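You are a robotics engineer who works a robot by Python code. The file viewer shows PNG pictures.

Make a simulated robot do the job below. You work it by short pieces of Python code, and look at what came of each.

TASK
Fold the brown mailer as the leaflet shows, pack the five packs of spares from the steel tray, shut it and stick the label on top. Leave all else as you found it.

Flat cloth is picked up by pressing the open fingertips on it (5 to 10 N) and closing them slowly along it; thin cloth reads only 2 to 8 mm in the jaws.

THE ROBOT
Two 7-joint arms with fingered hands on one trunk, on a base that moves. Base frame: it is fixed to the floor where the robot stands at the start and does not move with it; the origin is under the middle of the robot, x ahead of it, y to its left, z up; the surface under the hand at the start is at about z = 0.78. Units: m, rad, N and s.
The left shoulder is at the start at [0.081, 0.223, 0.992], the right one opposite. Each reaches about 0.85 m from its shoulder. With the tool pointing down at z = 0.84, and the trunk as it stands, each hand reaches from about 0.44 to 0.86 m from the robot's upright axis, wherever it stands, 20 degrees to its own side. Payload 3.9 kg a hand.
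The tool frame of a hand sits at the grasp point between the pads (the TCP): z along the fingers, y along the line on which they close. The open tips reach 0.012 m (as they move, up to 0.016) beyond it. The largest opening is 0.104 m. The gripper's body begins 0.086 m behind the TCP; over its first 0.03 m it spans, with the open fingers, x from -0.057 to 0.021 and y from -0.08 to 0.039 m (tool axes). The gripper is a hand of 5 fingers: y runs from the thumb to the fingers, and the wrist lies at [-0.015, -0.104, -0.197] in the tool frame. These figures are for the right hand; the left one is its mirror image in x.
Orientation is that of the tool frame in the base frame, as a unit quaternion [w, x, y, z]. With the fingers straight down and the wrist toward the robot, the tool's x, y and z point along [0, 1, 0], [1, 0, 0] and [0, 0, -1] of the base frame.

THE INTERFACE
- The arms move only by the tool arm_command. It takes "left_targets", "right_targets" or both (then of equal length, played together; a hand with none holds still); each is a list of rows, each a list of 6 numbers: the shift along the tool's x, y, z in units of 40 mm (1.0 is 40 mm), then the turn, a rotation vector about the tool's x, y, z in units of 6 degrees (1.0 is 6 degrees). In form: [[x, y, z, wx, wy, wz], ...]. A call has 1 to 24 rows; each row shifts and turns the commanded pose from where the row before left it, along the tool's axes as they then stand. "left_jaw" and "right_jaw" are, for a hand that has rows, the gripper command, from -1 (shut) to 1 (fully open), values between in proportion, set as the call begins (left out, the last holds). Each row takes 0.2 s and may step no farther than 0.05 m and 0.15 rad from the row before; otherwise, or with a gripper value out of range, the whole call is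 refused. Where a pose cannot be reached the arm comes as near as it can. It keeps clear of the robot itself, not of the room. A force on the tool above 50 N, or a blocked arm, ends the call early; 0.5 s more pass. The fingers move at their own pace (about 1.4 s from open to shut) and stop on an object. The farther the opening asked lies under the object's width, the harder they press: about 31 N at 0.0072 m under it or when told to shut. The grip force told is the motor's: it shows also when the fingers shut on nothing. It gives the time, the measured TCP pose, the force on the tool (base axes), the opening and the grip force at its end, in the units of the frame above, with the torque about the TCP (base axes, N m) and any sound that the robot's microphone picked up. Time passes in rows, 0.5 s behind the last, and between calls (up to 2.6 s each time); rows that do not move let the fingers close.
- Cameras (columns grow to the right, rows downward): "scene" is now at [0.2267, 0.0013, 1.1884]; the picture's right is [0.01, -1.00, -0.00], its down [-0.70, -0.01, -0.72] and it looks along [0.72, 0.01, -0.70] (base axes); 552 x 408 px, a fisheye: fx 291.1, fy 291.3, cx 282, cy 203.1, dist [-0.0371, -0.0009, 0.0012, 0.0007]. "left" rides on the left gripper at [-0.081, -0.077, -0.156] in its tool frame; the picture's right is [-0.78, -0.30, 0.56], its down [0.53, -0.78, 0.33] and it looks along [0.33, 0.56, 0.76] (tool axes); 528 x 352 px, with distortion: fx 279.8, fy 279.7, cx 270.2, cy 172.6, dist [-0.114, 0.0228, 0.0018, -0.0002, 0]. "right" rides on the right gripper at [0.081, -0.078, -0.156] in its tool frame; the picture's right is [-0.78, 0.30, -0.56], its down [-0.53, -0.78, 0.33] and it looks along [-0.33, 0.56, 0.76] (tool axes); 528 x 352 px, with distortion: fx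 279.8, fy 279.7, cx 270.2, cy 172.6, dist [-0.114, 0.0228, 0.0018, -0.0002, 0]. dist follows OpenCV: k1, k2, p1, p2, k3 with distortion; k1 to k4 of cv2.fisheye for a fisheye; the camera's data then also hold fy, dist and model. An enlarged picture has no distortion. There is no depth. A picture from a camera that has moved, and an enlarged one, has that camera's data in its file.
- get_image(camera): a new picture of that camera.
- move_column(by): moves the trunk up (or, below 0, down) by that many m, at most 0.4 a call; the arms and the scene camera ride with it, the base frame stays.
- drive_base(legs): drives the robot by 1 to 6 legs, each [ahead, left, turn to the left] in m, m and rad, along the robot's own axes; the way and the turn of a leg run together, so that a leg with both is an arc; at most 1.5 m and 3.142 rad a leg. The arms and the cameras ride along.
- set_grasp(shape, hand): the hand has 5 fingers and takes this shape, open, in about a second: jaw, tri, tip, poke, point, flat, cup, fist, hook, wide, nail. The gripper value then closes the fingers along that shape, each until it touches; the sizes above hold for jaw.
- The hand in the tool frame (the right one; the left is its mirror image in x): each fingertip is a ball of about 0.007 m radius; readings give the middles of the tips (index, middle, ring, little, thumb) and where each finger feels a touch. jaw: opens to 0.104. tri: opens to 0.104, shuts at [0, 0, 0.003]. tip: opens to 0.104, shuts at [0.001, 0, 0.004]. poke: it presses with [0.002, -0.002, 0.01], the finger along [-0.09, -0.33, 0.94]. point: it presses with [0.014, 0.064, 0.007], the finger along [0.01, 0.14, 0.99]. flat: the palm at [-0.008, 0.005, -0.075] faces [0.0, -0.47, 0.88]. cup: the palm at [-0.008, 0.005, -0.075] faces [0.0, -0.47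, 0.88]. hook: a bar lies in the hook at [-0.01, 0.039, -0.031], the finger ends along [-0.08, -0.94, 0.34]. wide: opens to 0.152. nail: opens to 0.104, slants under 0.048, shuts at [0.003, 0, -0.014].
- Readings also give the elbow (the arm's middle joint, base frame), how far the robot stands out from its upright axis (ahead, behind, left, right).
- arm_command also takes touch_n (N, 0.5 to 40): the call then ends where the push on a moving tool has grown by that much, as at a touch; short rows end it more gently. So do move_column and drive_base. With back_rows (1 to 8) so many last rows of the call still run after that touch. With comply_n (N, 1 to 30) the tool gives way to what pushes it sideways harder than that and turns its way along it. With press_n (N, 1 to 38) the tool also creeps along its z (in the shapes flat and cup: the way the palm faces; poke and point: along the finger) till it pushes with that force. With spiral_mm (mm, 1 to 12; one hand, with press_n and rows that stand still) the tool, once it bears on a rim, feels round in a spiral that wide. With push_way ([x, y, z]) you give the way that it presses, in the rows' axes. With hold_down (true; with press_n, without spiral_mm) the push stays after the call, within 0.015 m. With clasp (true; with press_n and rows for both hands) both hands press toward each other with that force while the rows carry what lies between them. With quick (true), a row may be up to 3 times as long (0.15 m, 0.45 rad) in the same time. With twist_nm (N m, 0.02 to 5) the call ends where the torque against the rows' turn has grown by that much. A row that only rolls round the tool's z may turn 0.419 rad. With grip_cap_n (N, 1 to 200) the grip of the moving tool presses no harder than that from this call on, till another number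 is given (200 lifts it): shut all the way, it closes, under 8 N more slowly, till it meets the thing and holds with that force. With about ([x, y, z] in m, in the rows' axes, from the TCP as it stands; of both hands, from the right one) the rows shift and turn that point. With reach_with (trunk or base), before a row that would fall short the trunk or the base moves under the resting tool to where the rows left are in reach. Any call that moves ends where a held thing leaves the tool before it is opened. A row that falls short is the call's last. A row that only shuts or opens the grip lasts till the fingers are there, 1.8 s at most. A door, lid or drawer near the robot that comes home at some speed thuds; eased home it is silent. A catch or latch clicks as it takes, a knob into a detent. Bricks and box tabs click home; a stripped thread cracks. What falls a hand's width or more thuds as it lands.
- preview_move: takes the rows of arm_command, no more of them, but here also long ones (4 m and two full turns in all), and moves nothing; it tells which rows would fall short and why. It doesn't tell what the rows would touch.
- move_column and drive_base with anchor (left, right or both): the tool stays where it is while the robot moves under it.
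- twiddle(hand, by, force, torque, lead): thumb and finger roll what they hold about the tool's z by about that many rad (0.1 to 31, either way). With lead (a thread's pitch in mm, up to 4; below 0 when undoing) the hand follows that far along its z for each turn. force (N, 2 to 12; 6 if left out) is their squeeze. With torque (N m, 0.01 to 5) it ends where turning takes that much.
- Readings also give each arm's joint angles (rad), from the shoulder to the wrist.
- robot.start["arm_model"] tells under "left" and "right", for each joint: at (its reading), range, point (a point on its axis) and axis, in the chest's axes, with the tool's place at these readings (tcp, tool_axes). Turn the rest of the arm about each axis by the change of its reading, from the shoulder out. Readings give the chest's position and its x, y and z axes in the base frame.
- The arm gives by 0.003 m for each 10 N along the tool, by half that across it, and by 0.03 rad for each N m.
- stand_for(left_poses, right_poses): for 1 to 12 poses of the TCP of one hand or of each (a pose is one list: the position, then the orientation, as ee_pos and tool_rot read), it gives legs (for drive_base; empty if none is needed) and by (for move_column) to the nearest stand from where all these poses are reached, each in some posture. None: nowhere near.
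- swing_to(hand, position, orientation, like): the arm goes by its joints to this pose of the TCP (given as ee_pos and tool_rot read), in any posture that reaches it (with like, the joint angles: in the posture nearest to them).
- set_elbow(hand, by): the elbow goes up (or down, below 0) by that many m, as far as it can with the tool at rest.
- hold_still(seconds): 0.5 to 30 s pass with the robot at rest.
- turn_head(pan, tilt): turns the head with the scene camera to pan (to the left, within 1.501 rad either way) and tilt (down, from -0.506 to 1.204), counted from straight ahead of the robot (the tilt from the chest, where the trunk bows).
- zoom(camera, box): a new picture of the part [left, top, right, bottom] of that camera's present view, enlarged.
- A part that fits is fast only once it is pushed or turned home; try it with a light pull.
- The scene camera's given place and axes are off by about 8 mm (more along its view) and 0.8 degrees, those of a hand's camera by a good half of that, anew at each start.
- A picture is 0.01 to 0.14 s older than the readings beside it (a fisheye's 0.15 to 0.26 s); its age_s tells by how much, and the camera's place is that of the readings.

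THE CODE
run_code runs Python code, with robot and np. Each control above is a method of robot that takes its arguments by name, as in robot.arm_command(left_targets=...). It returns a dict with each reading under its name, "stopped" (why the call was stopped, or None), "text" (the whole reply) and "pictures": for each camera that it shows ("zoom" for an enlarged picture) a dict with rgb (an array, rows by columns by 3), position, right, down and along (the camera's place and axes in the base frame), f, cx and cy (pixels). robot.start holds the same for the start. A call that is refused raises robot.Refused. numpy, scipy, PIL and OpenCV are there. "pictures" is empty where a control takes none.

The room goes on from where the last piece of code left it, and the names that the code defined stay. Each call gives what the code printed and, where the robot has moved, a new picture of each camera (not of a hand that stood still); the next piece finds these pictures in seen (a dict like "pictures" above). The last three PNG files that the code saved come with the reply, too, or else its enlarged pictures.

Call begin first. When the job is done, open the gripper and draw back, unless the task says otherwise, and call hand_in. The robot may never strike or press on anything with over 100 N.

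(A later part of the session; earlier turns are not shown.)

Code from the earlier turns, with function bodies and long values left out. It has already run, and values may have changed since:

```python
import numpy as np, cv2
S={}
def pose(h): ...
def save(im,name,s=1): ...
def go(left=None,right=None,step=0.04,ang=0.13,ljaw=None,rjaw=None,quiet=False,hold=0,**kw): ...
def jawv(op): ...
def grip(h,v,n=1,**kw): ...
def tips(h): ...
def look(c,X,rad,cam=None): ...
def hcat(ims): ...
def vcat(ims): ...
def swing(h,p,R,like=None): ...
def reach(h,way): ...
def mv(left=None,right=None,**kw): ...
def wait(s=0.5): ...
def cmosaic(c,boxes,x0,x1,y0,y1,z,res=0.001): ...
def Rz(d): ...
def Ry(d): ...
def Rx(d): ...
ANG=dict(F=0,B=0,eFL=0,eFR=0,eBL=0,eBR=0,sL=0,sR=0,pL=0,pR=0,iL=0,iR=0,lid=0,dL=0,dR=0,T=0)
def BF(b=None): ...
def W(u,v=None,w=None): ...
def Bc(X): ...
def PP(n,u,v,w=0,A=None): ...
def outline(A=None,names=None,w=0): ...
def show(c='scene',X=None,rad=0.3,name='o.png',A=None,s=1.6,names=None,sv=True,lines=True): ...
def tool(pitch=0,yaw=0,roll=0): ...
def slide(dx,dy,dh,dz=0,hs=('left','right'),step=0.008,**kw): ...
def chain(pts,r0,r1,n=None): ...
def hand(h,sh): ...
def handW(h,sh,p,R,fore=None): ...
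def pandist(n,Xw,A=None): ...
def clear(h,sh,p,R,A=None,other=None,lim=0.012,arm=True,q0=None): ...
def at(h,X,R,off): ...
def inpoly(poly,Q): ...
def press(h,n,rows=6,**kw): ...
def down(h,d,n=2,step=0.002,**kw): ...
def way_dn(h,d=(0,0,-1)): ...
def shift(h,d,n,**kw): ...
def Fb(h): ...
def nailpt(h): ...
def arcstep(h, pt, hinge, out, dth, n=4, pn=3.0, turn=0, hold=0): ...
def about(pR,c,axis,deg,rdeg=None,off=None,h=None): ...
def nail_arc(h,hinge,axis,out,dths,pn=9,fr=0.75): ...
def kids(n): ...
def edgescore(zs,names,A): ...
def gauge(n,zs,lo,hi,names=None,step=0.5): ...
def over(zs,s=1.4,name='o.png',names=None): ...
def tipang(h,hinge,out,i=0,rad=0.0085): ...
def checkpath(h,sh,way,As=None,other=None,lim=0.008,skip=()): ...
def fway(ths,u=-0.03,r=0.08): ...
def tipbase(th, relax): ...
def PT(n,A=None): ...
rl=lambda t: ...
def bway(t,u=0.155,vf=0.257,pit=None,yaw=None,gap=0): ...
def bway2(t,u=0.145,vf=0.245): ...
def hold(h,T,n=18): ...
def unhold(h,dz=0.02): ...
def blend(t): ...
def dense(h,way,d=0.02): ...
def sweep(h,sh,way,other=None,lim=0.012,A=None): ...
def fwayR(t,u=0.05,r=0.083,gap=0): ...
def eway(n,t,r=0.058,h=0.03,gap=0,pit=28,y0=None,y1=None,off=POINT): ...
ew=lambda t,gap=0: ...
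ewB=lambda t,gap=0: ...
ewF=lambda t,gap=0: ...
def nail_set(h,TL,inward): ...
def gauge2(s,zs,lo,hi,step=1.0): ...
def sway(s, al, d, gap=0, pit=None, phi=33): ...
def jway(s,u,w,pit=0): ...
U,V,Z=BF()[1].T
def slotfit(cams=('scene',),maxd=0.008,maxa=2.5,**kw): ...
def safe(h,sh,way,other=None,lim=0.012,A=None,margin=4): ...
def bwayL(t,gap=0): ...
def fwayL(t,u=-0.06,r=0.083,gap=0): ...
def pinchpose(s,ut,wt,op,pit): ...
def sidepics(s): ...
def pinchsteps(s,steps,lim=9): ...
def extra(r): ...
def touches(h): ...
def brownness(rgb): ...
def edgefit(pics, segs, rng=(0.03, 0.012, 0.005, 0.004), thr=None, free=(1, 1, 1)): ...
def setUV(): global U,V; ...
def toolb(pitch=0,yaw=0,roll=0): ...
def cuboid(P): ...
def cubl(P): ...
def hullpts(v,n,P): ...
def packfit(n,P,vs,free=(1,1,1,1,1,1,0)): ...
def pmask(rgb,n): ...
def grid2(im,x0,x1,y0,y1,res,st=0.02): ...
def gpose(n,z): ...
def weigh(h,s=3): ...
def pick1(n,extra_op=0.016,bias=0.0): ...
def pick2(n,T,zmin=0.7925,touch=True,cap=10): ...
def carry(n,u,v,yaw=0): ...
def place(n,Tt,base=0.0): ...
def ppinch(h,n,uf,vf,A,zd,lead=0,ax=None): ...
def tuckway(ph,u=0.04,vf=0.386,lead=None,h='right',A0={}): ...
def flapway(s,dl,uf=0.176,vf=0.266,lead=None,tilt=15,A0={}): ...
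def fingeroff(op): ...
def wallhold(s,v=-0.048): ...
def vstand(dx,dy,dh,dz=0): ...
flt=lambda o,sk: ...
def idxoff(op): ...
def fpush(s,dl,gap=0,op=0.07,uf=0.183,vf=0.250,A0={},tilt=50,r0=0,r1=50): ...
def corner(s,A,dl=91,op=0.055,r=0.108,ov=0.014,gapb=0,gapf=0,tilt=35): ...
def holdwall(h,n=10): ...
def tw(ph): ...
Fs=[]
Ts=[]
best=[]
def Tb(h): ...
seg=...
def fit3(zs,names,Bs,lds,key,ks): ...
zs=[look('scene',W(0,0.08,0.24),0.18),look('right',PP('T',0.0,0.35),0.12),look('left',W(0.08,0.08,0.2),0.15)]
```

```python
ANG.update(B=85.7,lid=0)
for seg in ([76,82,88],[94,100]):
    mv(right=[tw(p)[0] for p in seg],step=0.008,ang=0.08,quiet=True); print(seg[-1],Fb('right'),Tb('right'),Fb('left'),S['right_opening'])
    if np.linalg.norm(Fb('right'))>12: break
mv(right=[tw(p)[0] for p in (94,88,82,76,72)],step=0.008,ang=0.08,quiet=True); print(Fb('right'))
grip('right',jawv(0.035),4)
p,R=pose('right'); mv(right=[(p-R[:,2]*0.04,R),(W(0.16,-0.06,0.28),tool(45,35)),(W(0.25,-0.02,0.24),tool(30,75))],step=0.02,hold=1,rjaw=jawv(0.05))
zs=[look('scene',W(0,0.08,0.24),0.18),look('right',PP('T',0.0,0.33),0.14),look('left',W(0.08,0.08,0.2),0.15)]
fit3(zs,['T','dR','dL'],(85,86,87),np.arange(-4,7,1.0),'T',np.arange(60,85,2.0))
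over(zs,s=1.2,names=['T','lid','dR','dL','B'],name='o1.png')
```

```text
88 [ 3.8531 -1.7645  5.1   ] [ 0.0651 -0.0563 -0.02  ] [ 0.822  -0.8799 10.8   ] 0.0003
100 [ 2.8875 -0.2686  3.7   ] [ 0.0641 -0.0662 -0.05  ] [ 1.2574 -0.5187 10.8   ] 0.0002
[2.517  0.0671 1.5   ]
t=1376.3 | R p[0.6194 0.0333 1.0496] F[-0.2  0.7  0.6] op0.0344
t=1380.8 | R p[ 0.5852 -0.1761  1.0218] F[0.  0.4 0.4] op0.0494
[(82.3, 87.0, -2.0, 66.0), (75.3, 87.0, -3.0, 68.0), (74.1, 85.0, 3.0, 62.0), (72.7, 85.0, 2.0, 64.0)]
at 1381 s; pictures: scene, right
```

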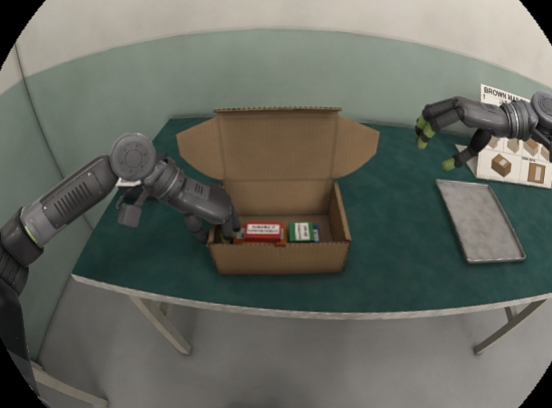

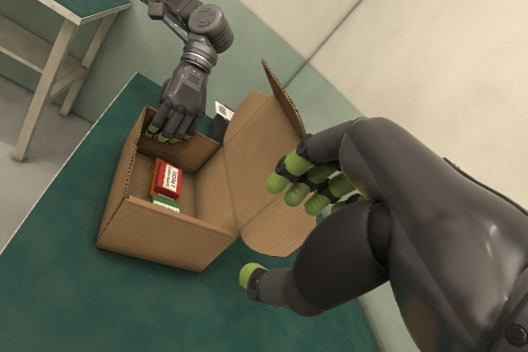

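View /workdir/runs/start0/o1.png

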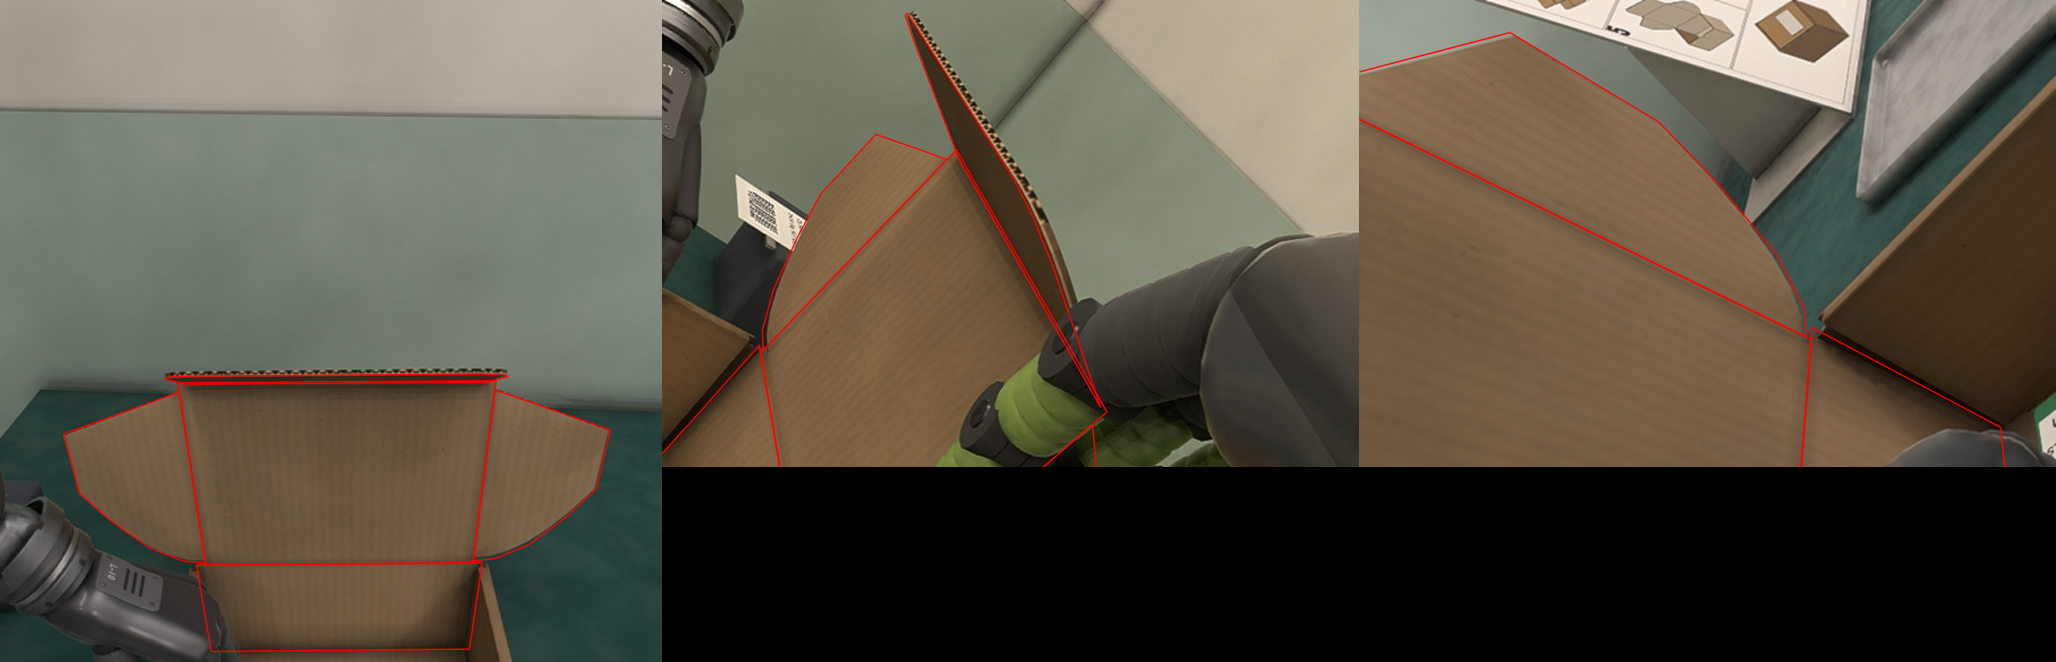

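```python
ANG.update(B=86,lid=0,T=64)
def flapfold(s,upto=91):
    h='right' if s>0 else 'left'; o='left' if s>0 else 'right'; OH=('jaw8',*pose(o))
    T,A=fpush(s,0,gap=0.012); pre=(T[0]+s*U*0.05+Z*0.02,T[1])
    safe(h,'jaw70',[pre,T],other=OH)
    mv(**{h:[pre],h[0]+'jaw':jawv(0.07)},quiet=True,hold=2); mv(**{h:T},step=0.012,quiet=True); print(Fb(h),Bc(tips(h))[[0,4]])
    for seg in ([0,8,16,24],[32,40,48],[56,64],[72,78],[85,upto]):
        mv(**{h:[fpush(s,d)[0] for d in seg]},step=0.007,ang=0.08,quiet=True); print(seg[-1],Fb(h),Fb(o))
        if np.linalg.norm(Fb(h))>5: break
    return seg[-1]
d=flapfold(1)
zs=[look('scene',W(0,0.08,0.2),0.18),look('right',W(0.11,0.06,0.13),0.08),look('left',W(0.1,0.06,0.13),0.1)]
fit3(zs,['T','dR','dL'],(86,88),np.arange(-2,12,2.0),'dR',np.arange(d-20,d+8,2.0))
over(zs,s=1.2,names=['T','lid','dR','dL','B'],name='o2.png')
```

```text
sweep right {'dR:f0': (11.7, 17)}
[0.5627 0.6507 0.    ] [[0.1825 0.1083 0.1699]
 [0.1887 0.0234 0.172 ]]
24 [1.8038 1.0374 0.5   ] [-0.8985 -1.0212 10.5   ]
48 [ 0.8174  1.2296 -0.9   ] [-1.0721 -1.8085  9.3   ]
64 [ 2.1836  0.8012 -0.9   ] [-2.2739 -0.6923  8.6   ]
78 [ 1.0605  0.6044 -1.3   ] [-0.4747 -1.864   8.7   ]
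91 [0.8521 0.5233 1.1   ] [-0.308  -0.0718  9.8   ]
[(46.0, 88.0, 2.0, 91.0), (45.0, 88.0, 2.0, 93.0), (42.8, 88.0, 2.0, 95.0), (42.3, 88.0, 2.0, 89.0)]
at 1394 s; pictures: scene, right
```

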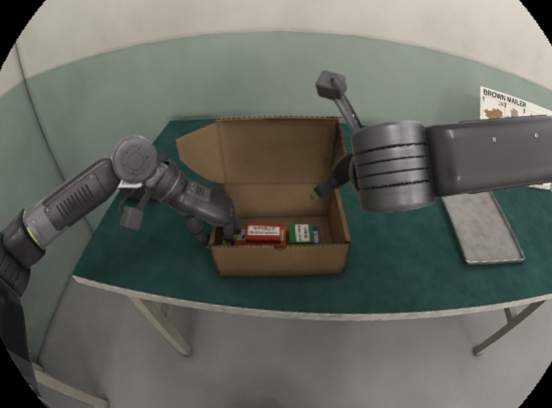

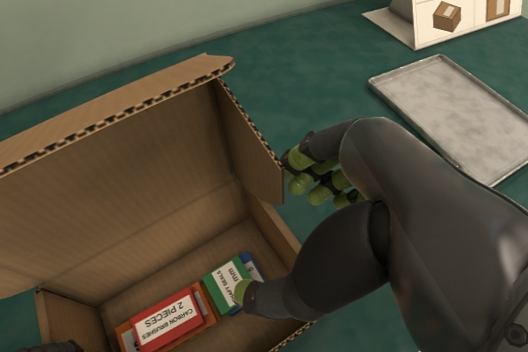

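View /workdir/runs/start0/o2.png

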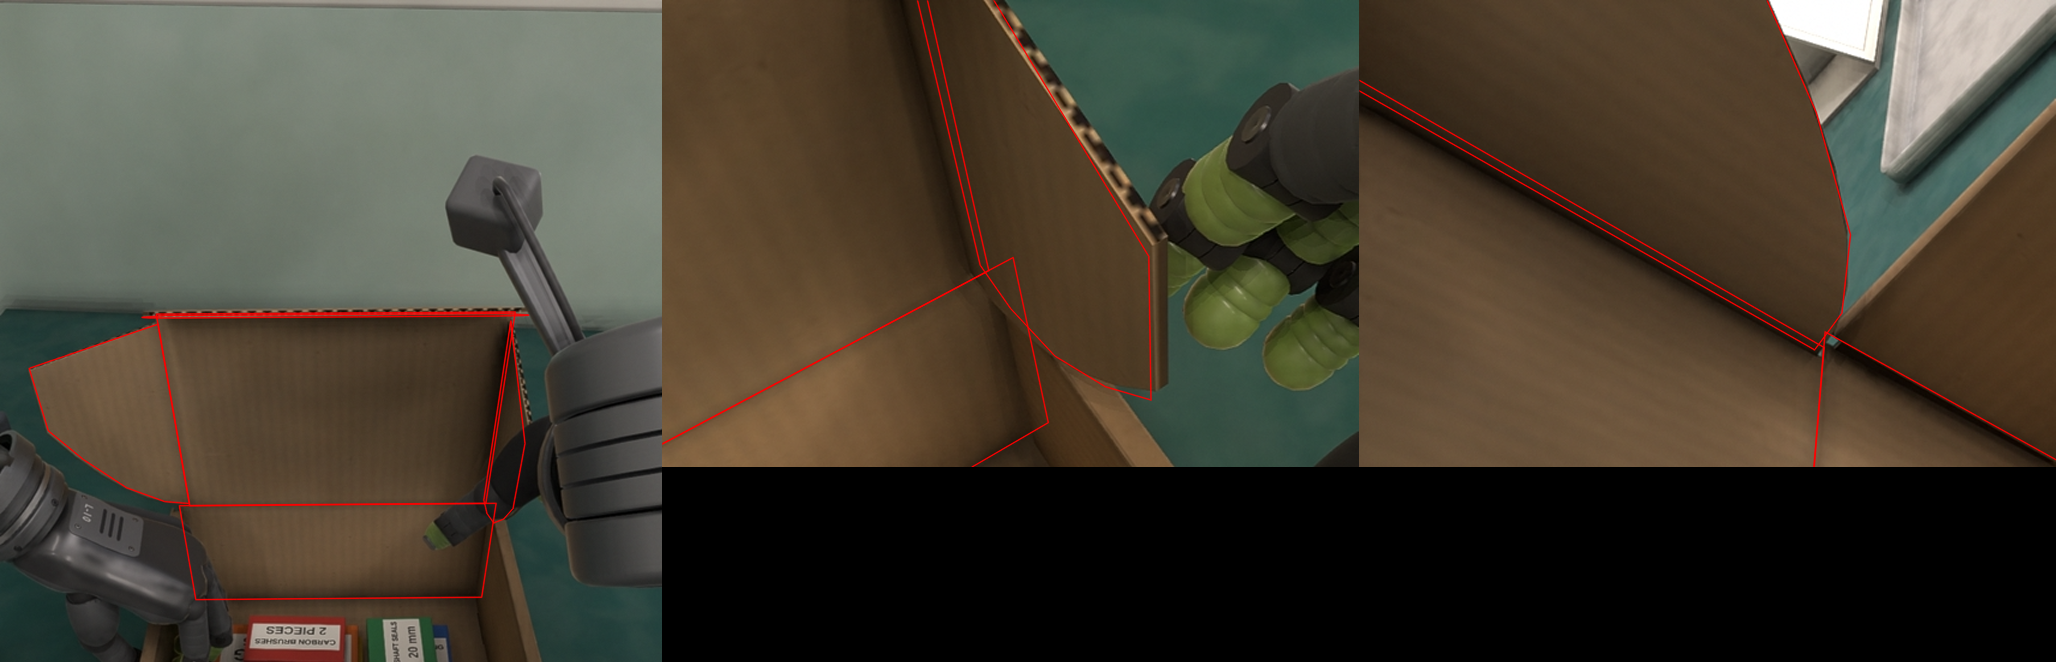

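```python
def flaprelease(s):
    h='right' if s>0 else 'left'
    mv(**{h:[fpush(s,d)[0] for d in (80,68,56,45)]},step=0.01,ang=0.08,quiet=True); print(Fb(h))
    p,R=pose(h); mv(**{h:[(p+s*U*0.04-V*0.005,R),(W(s*0.24,-0.06,0.18),tool(15,s*80))]},step=0.02,quiet=True)
ANG.update(B=86.5,lid=0)
flaprelease(1)
zs=[look('scene',W(0,0.08,0.2),0.18),look('right',W(0.11,0.06,0.17),0.12),look('left',W(0.1,0.06,0.15),0.1)]
fit3(zs,['T','dR','dL'],(85,86,87,88),np.arange(-3,8,1.0),'dR',np.arange(44,72,2.0))
over(zs,s=1.2,names=['T','lid','dR','dL','B'],name='o2.png')
print(clear('right','jaw30',*wallhold(1),A=ANG,lim=0.02)[0],clear('right','jaw30',wallhold(1)[0]+Z*0.075,wallhold(1)[1],A=ANG,lim=0.02)[0])
```

```text
[-0.3242  0.8336  0.9   ]
[(50.8, 87.0, 3.0, 58.0), (49.3, 87.0, 3.0, 56.0), (49.0, 88.0, 1.0, 58.0), (47.3, 88.0, 1.0, 56.0)]
{'F:f0': 16.3, 'eFR:f0': 12.7, 'eFR:f3': 10.5, 'eFR:f1': 10.5, 'eFR:thumb': 15.4, 'eFR:f2': 9.0, 'eBR:f3': 17.6, 'sR:f0': 16.2, 'sR:f3': 14.4, 'sR:f1': 14.2, 'sR:thumb': 11.9, 'sR:f2': 13.0, 'pR:f3': 13.9, 'iR:f0': 9.7, 'iR:f3': 7.9, 'iR:f1': 7.7, 'iR:thumb': 18.4, 'iR:f2': 6.5, 'dR:palm': 6.8} {}
at 1400 s; pictures: scene, right
```

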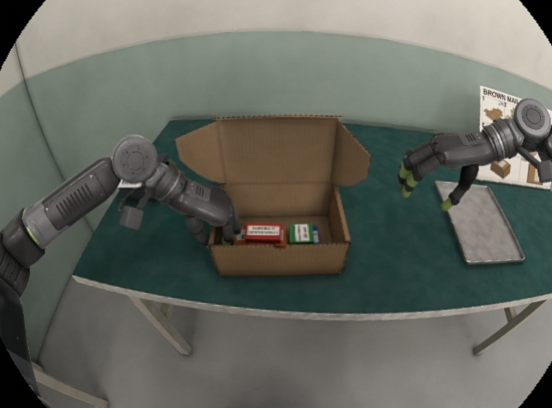

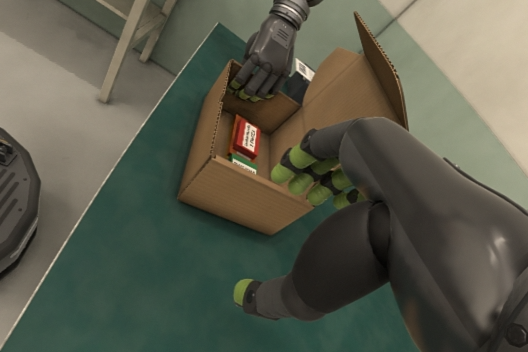

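View /workdir/runs/start0/o2.png

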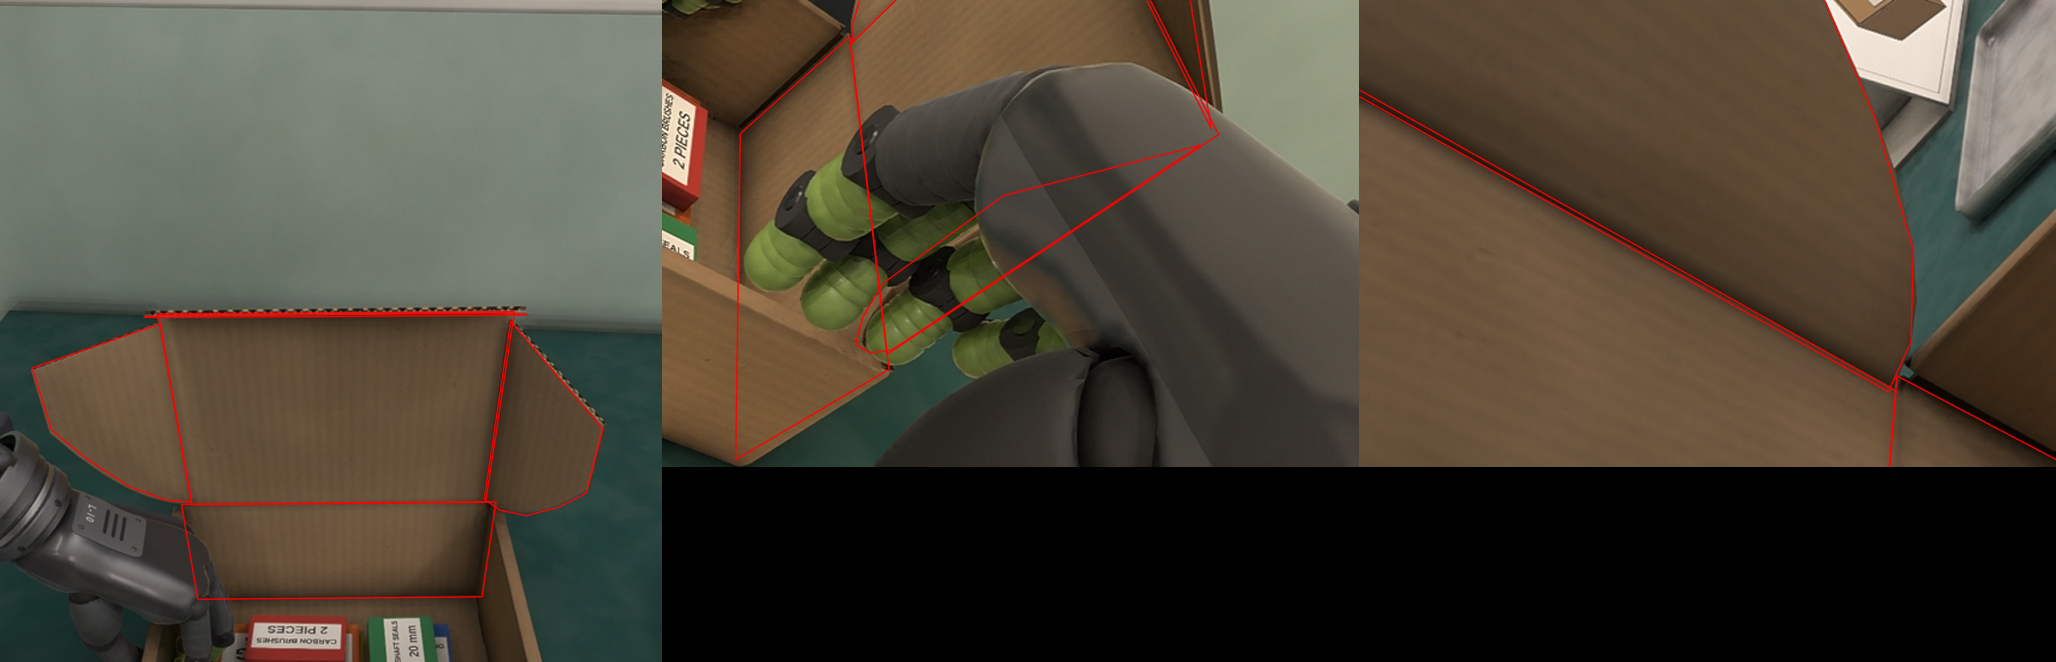

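```python
def wallhold(s,v=-0.053): return (W(s*0.1155,v,0.055),tool(0,s*83))
def letgo(h):
    s=-1 if h=='left' else 1
    p,R=pose(h); go(**{h:(p+Z*0.001,None)},quiet=True); grip(h,jawv(0.028),4)
    p,R=pose(h); go(**{h:(p+Z*0.075,None)},step=0.015,quiet=True); print(Fb(h))
T=wallhold(1); safe('right','jaw30',[(T[0]+Z*0.075,T[1]),T],other=('jaw8',*pose('left')))
holdwall('right')
letgo('left')
mv(left=(W(-0.23,-0.03,0.18),tool(15,-85)),quiet=True)
d=flapfold(-1)
zs=[look('scene',W(0,0.08,0.2),0.18),look('left',W(-0.11,0.06,0.13),0.08),look('right',W(-0.1,0.06,0.13),0.1)]
fit3(zs,['T','dR','dL'],(86,88),np.arange(-2,12,2.0),'dL',np.arange(d-20,d+8,2.0))
over(zs,s=1.2,names=['T','lid','dR','dL','B'],name='o1.png')
```

```text
sweep right {'dR:f3': (7.4, 3), 'eFR:f1': (10.0, 8), 'eFR:f2': (8.0, 9), 'sR:f2': (12.0, 8), 'sR:thumb': (11.8, 8), 'pR:f1': (9.2, 8), 'pR:f2': (7.0, 8), 'pR:f0': (11.8, 8), 'pR:f3': (9.3, 9), 'iR:f1': (7.3, 8), 'iR:f2': (5.5, 8), 'iR:f0': (9.8, 8), 'iR:f3': (6.3, 9), 'eFR:f3': (8.6, 10)}
[ 0.5696 -0.3543 -0.6   ]
t=1407.3 | R p[ 0.5411 -0.0428  0.8379] F[-2.1  4.3  0.3] op0.0036
t=1408.9 | R p[ 0.5401 -0.0434  0.8372] F[-5.2  1.6 10. ] op0.0035
[[ 0.107  -0.0547  0.0507]
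 [ 0.1051 -0.0228  0.0541]
 [ 0.1257 -0.0526  0.0524]] [-2.0748 -5.0294 10.    ]
t=1413.2 | L p[0.5235 0.183  0.8354] F[-0.3  0.4  0.1] op0.0285
[-0.5974  0.0556 -0.7   ]
sweep left {'dL:f0': (11.7, 18)}
[ 0.2061 -1.0235 -0.8   ] [[-0.1835  0.1038  0.1724]
 [-0.1894  0.0191  0.1676]]
24 [-1.6255  1.959   0.3   ] [-1.1508 -0.4955 10.8   ]
48 [-1.2736  1.4241  0.    ] [-0.1297 -1.394  10.1   ]
64 [-1.9729  0.3844  0.9   ] [-0.8776  0.2825 10.    ]
78 [-0.3056  1.0328 -0.1   ] [-1.1485  0.609   9.8   ]
91 [-1.2736  1.4241  0.    ] [-2.1813  0.3034 10.    ]
[(34.8, 88.0, 4.0, 93.0), (34.0, 88.0, 4.0, 95.0), (32.9, 88.0, 4.0, 91.0), (31.9, 88.0, 4.0, 81.0)]
at 1431 s; pictures: scene, right, left
```

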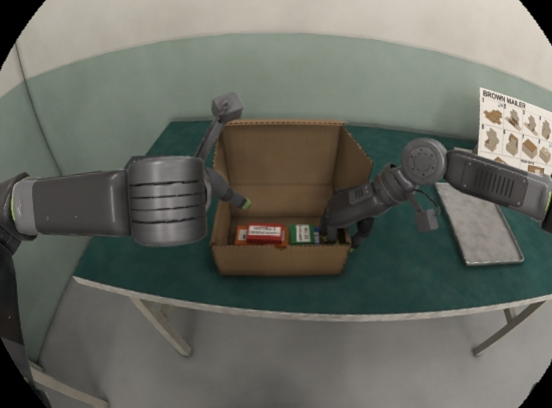

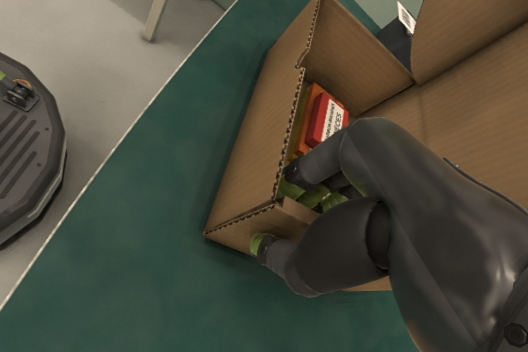

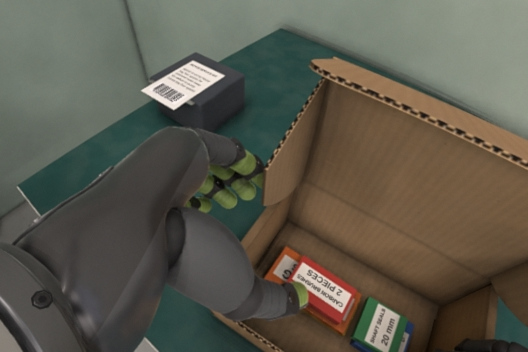

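View /workdir/runs/start0/o1.png

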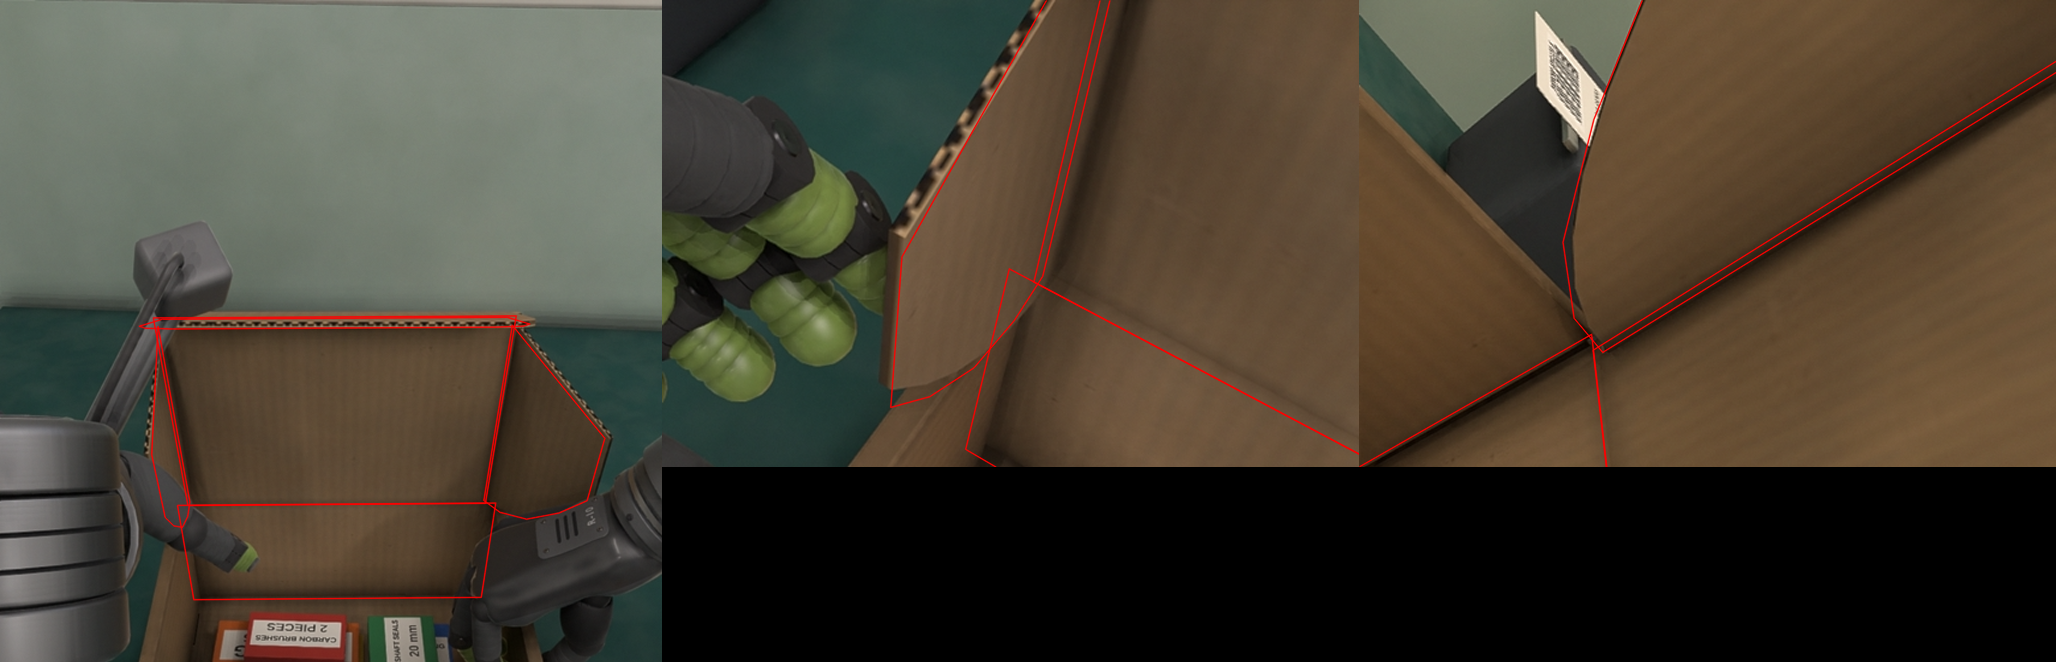

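```python
ANG.update(B=87,lid=2)
flaprelease(-1)
letgo('right')
mv(left=(W(-0.25,-0.03,0.17),tool(15,-60)),right=(W(0.25,-0.03,0.17),tool(15,60)),hold=1,quiet=True)
t=open('lib9.py').read(); i=t.find('def edgescore'); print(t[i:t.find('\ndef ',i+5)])
zs=[look('scene',W(0,0.04,0.13),0.2),look('left',W(0,0.03,0.1),0.2),look('right',W(0,0.03,0.1),0.2)]
ANG['dL']=58
fit3(zs,['T','dR','dL'],(86,87,88,89),np.arange(-1,9,1.0),'dL',np.arange(52,70,2.0))
over(zs,s=1.3,name='o2.png')
```

```text
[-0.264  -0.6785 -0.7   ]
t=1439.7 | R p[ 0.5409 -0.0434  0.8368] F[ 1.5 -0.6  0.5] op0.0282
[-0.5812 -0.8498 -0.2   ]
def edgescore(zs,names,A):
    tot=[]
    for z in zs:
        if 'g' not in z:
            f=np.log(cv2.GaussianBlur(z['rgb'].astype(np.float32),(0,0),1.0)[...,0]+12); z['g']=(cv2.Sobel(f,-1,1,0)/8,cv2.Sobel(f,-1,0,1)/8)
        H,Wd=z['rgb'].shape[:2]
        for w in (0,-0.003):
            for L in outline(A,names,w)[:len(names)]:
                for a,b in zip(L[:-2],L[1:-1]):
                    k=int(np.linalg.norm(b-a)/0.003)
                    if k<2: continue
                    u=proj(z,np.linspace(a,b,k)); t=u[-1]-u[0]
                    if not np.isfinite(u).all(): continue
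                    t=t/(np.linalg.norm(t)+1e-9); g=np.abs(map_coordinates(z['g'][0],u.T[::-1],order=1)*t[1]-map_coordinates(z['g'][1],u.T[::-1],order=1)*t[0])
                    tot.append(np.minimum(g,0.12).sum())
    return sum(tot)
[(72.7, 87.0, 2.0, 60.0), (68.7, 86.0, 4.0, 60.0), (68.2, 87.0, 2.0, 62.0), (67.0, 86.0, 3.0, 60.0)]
at 1443 s; pictures: scene, right, left
```

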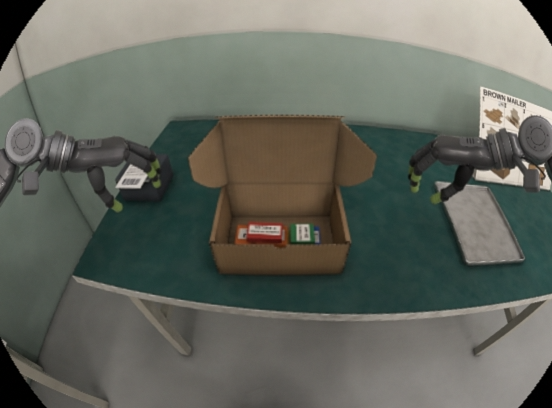

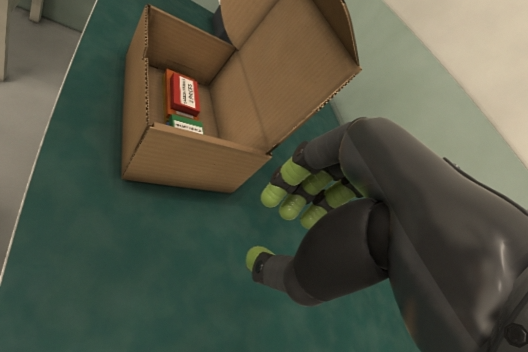

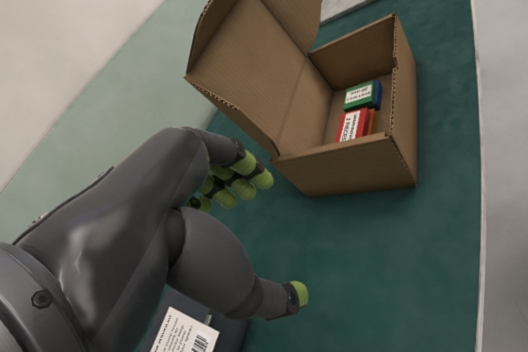

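View /workdir/runs/start0/o2.png

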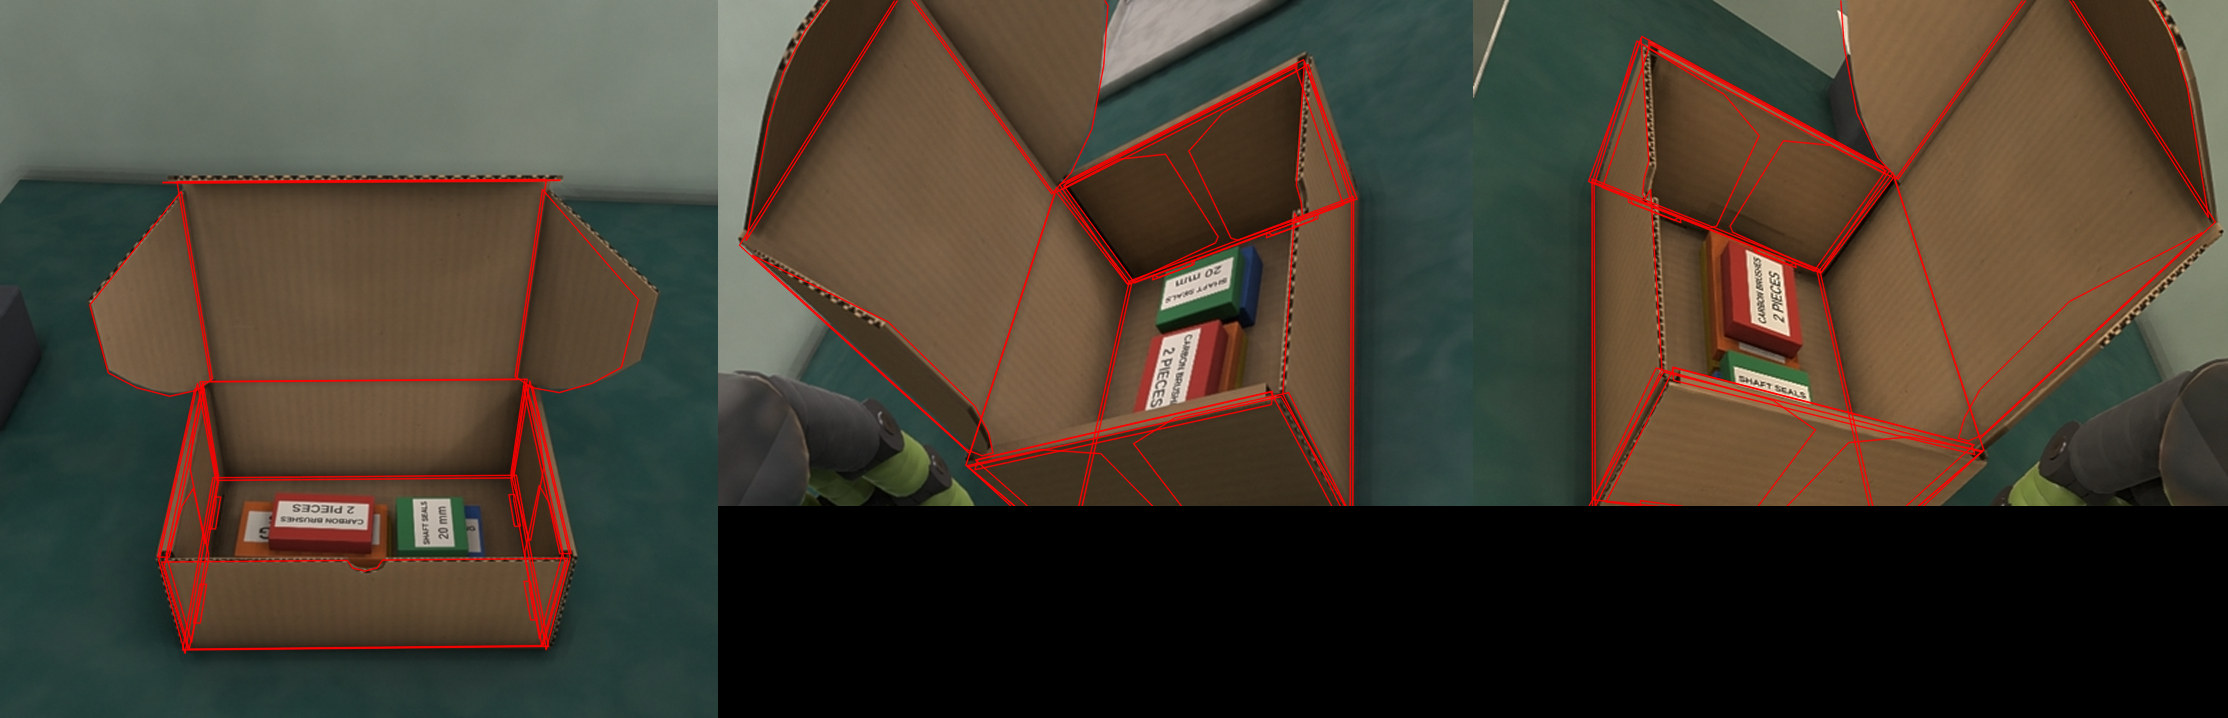

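```python
ANG.update(B=87,lid=2,dR=48,dL=60,F=89)
A0={**ANG}
def cpose(s,B,ld,r,gapb=0.001,dl=93): return corner(s,{**ANG,'B':B,'lid':ld},dl=dl,r=r,gapb=gapb,tilt=30)[0]
ways={}
for s,h in ((-1,'left'),(1,'right')):
    T=cpose(s,87,2,0.110,gapb=0.007); ways[h]=[(T[0]+s*U*d,T[1]) for d in (0.075,0.05,0.03,0.015,0.006,0)]
    print(h,clear(h,'jaw55',*ways[h][0],A=ANG,lim=0.015))
    print(reach(h,ways[h]+[cpose(s,89.5,l,0.108) for l in (10,20,30,40,50,55)]))
mv(left=ways['left'][0],right=ways['right'][0],ljaw=jawv(0.055),rjaw=jawv(0.055),hold=2,step=0.025,grip_cap_n=20)
go(left=ways['left'][1],right=ways['right'][1],step=0.008,quiet=True)
print(Bc(tips('left'))[[0,1,4]],Bc(tips('right'))[[0,1,4]],Fb('left'),Fb('right'))
save(hcat([look('scene',W(0,0.04,0.16),0.22)['rgb'],look('left',W(-0.13,0.05,0.2),0.1)['rgb'],look('right',W(0.13,0.05,0.2),0.1)['rgb']]),'a.png',1.2)
```

```text
left ({}, array([ 1.7539,  0.9025, -1.4032,  1.2406,  2.4448, -0.9765,  0.1996]))
True
right ({}, array([ 1.982 ,  0.8729, -1.7963,  1.2447,  2.7471, -0.878 ,  0.0438]))
True
t=1446.5 | L p[0.6327 0.2613 0.989 ] F[0.2 0.4 0.1] op0.0545 | R p[ 0.6667 -0.1006  0.9898] F[ 0.7  0.2 -0.5] op0.0542
[[-0.1399  0.0964  0.2076]
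 [-0.1482  0.0997  0.1934]
 [-0.1636  0.0324  0.2034]] [[0.1399 0.0988 0.2083]
 [0.1476 0.1014 0.1921]
 [0.1634 0.0317 0.2045]] [-0.4631 -0.6599 -0.6   ] [ 0.1343 -0.7155  0.2   ]
at 1448 s; pictures: scene, right, left, a.png
```

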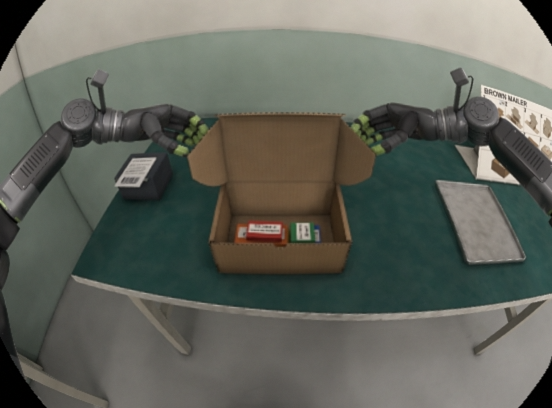

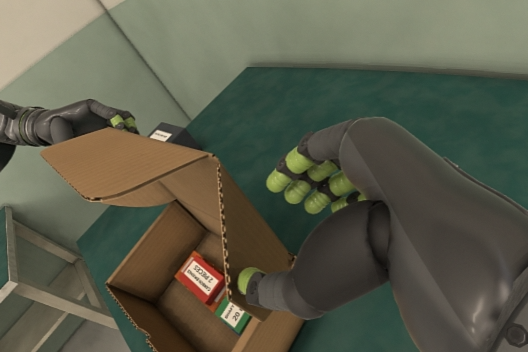

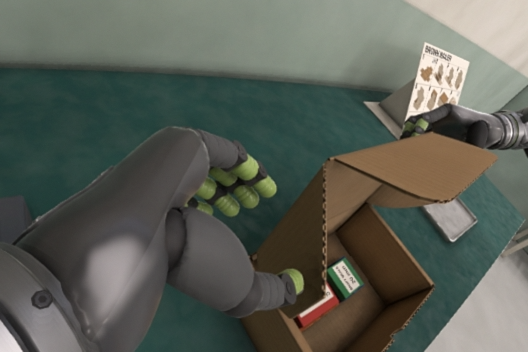

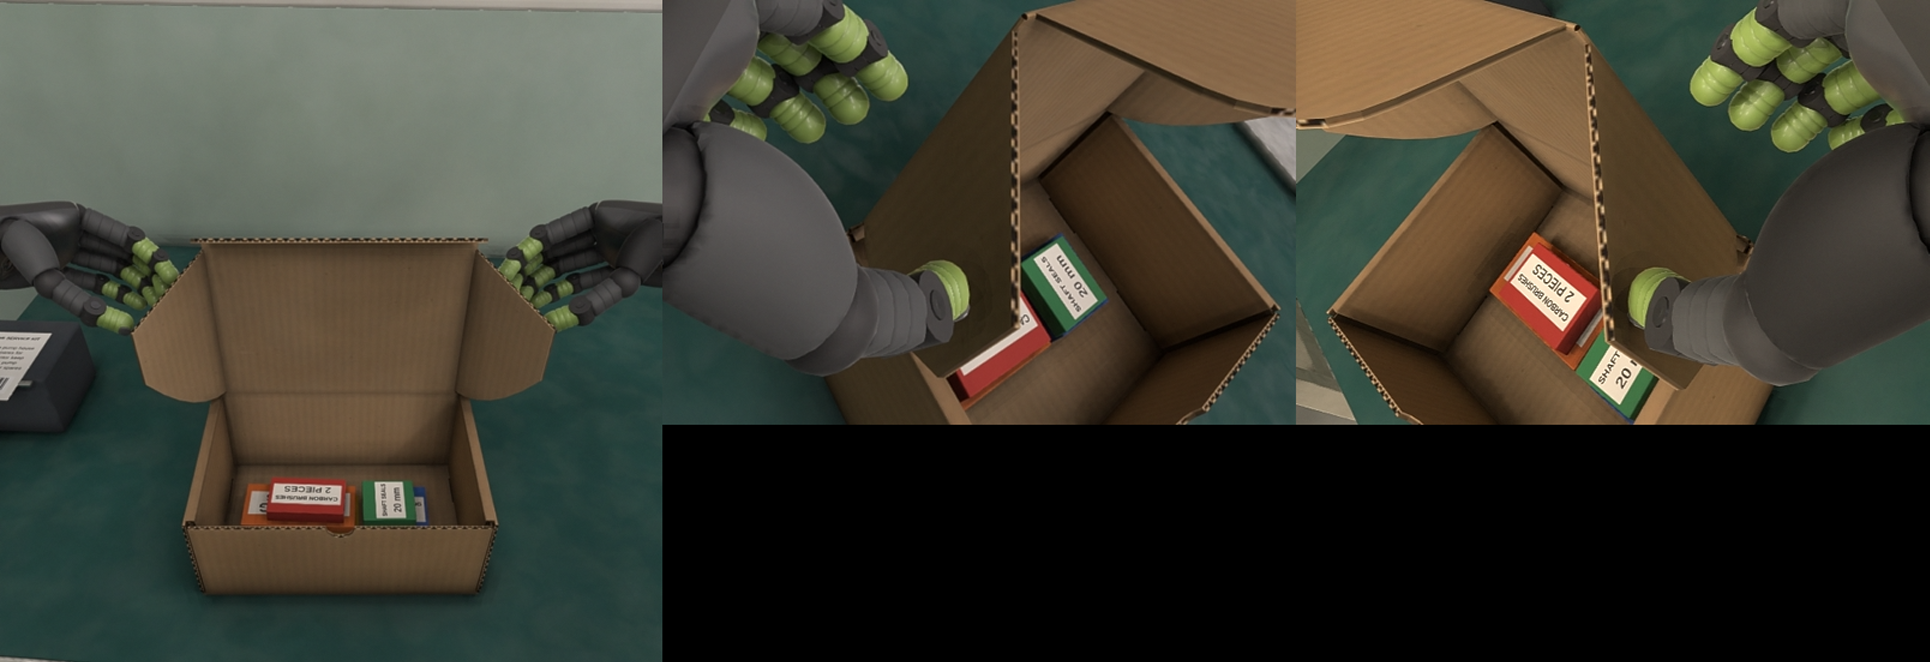

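```python
def inpath(s,dls,hh=0.053,r=0.106):
    T=cpose(s,87,2,r,gapb=0.004); f=lambda d:(lambda c,sn:s*U*(hh*c+0.0085*sn)+V*(-hh*sn+0.0085*c))(np.cos(np.radians(d)),np.sin(np.radians(d)))
    return [(T[0]+f(d)-f(93),T[1]) for d in dls]
pl,pr=pose('left'),pose('right')
go(left=[(pl[0]-U*0.008+V*0.004,pl[1])]+inpath(-1,[40]),right=[(pr[0]+U*0.008+V*0.004,pr[1])]+inpath(1,[40]),step=0.006,quiet=True)
for sl,sr in (([52,62,68],[48,56,64]),([76,82],[73,81]),([88,93],[88,93])):
    go(left=inpath(-1,sl),right=inpath(1,sr),step=0.005,quiet=True); print(sl[-1],Fb('left'),Fb('right'))
    if max(np.linalg.norm(Fb('left')),np.linalg.norm(Fb('right')))>6: break
go(left=inpath(-1,[sl[-1]]),right=inpath(1,[sr[-1]]),quiet=True)
print(Bc(tips('left'))[[0,1,4]],Bc(tips('right'))[[0,1,4]],S['left_opening'],S['right_opening'])
zs=[look('scene',W(0,0.04,0.15),0.17),look('left',W(-0.11,0.05,0.17),0.09),look('right',W(0.11,0.05,0.17),0.09)]
ANG.update(dL=93,dR=93)
over(zs,s=1.3,name='o1.png',names=['lid','dL','dR','T','iL','iR','F'])
```

```text
68 [-1.0328 -0.3056 -0.6   ] [ 0.6877 -0.1644  0.3   ]
82 [-1.9289 -0.2223  0.1   ] [ 0.7155  0.1343 -0.3   ]
93 [-1.1138 -0.0972 -0.2   ] [1.3593 0.5766 0.4   ]
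[[-0.0904  0.0932  0.2034]
 [-0.0987  0.0963  0.1893]
 [-0.1138  0.0295  0.1998]] [[0.0899 0.0959 0.2049]
 [0.0976 0.0986 0.1888]
 [0.1123 0.0288 0.2013]] 0.0539 0.0546
at 1455 s; pictures: scene, right, left
```

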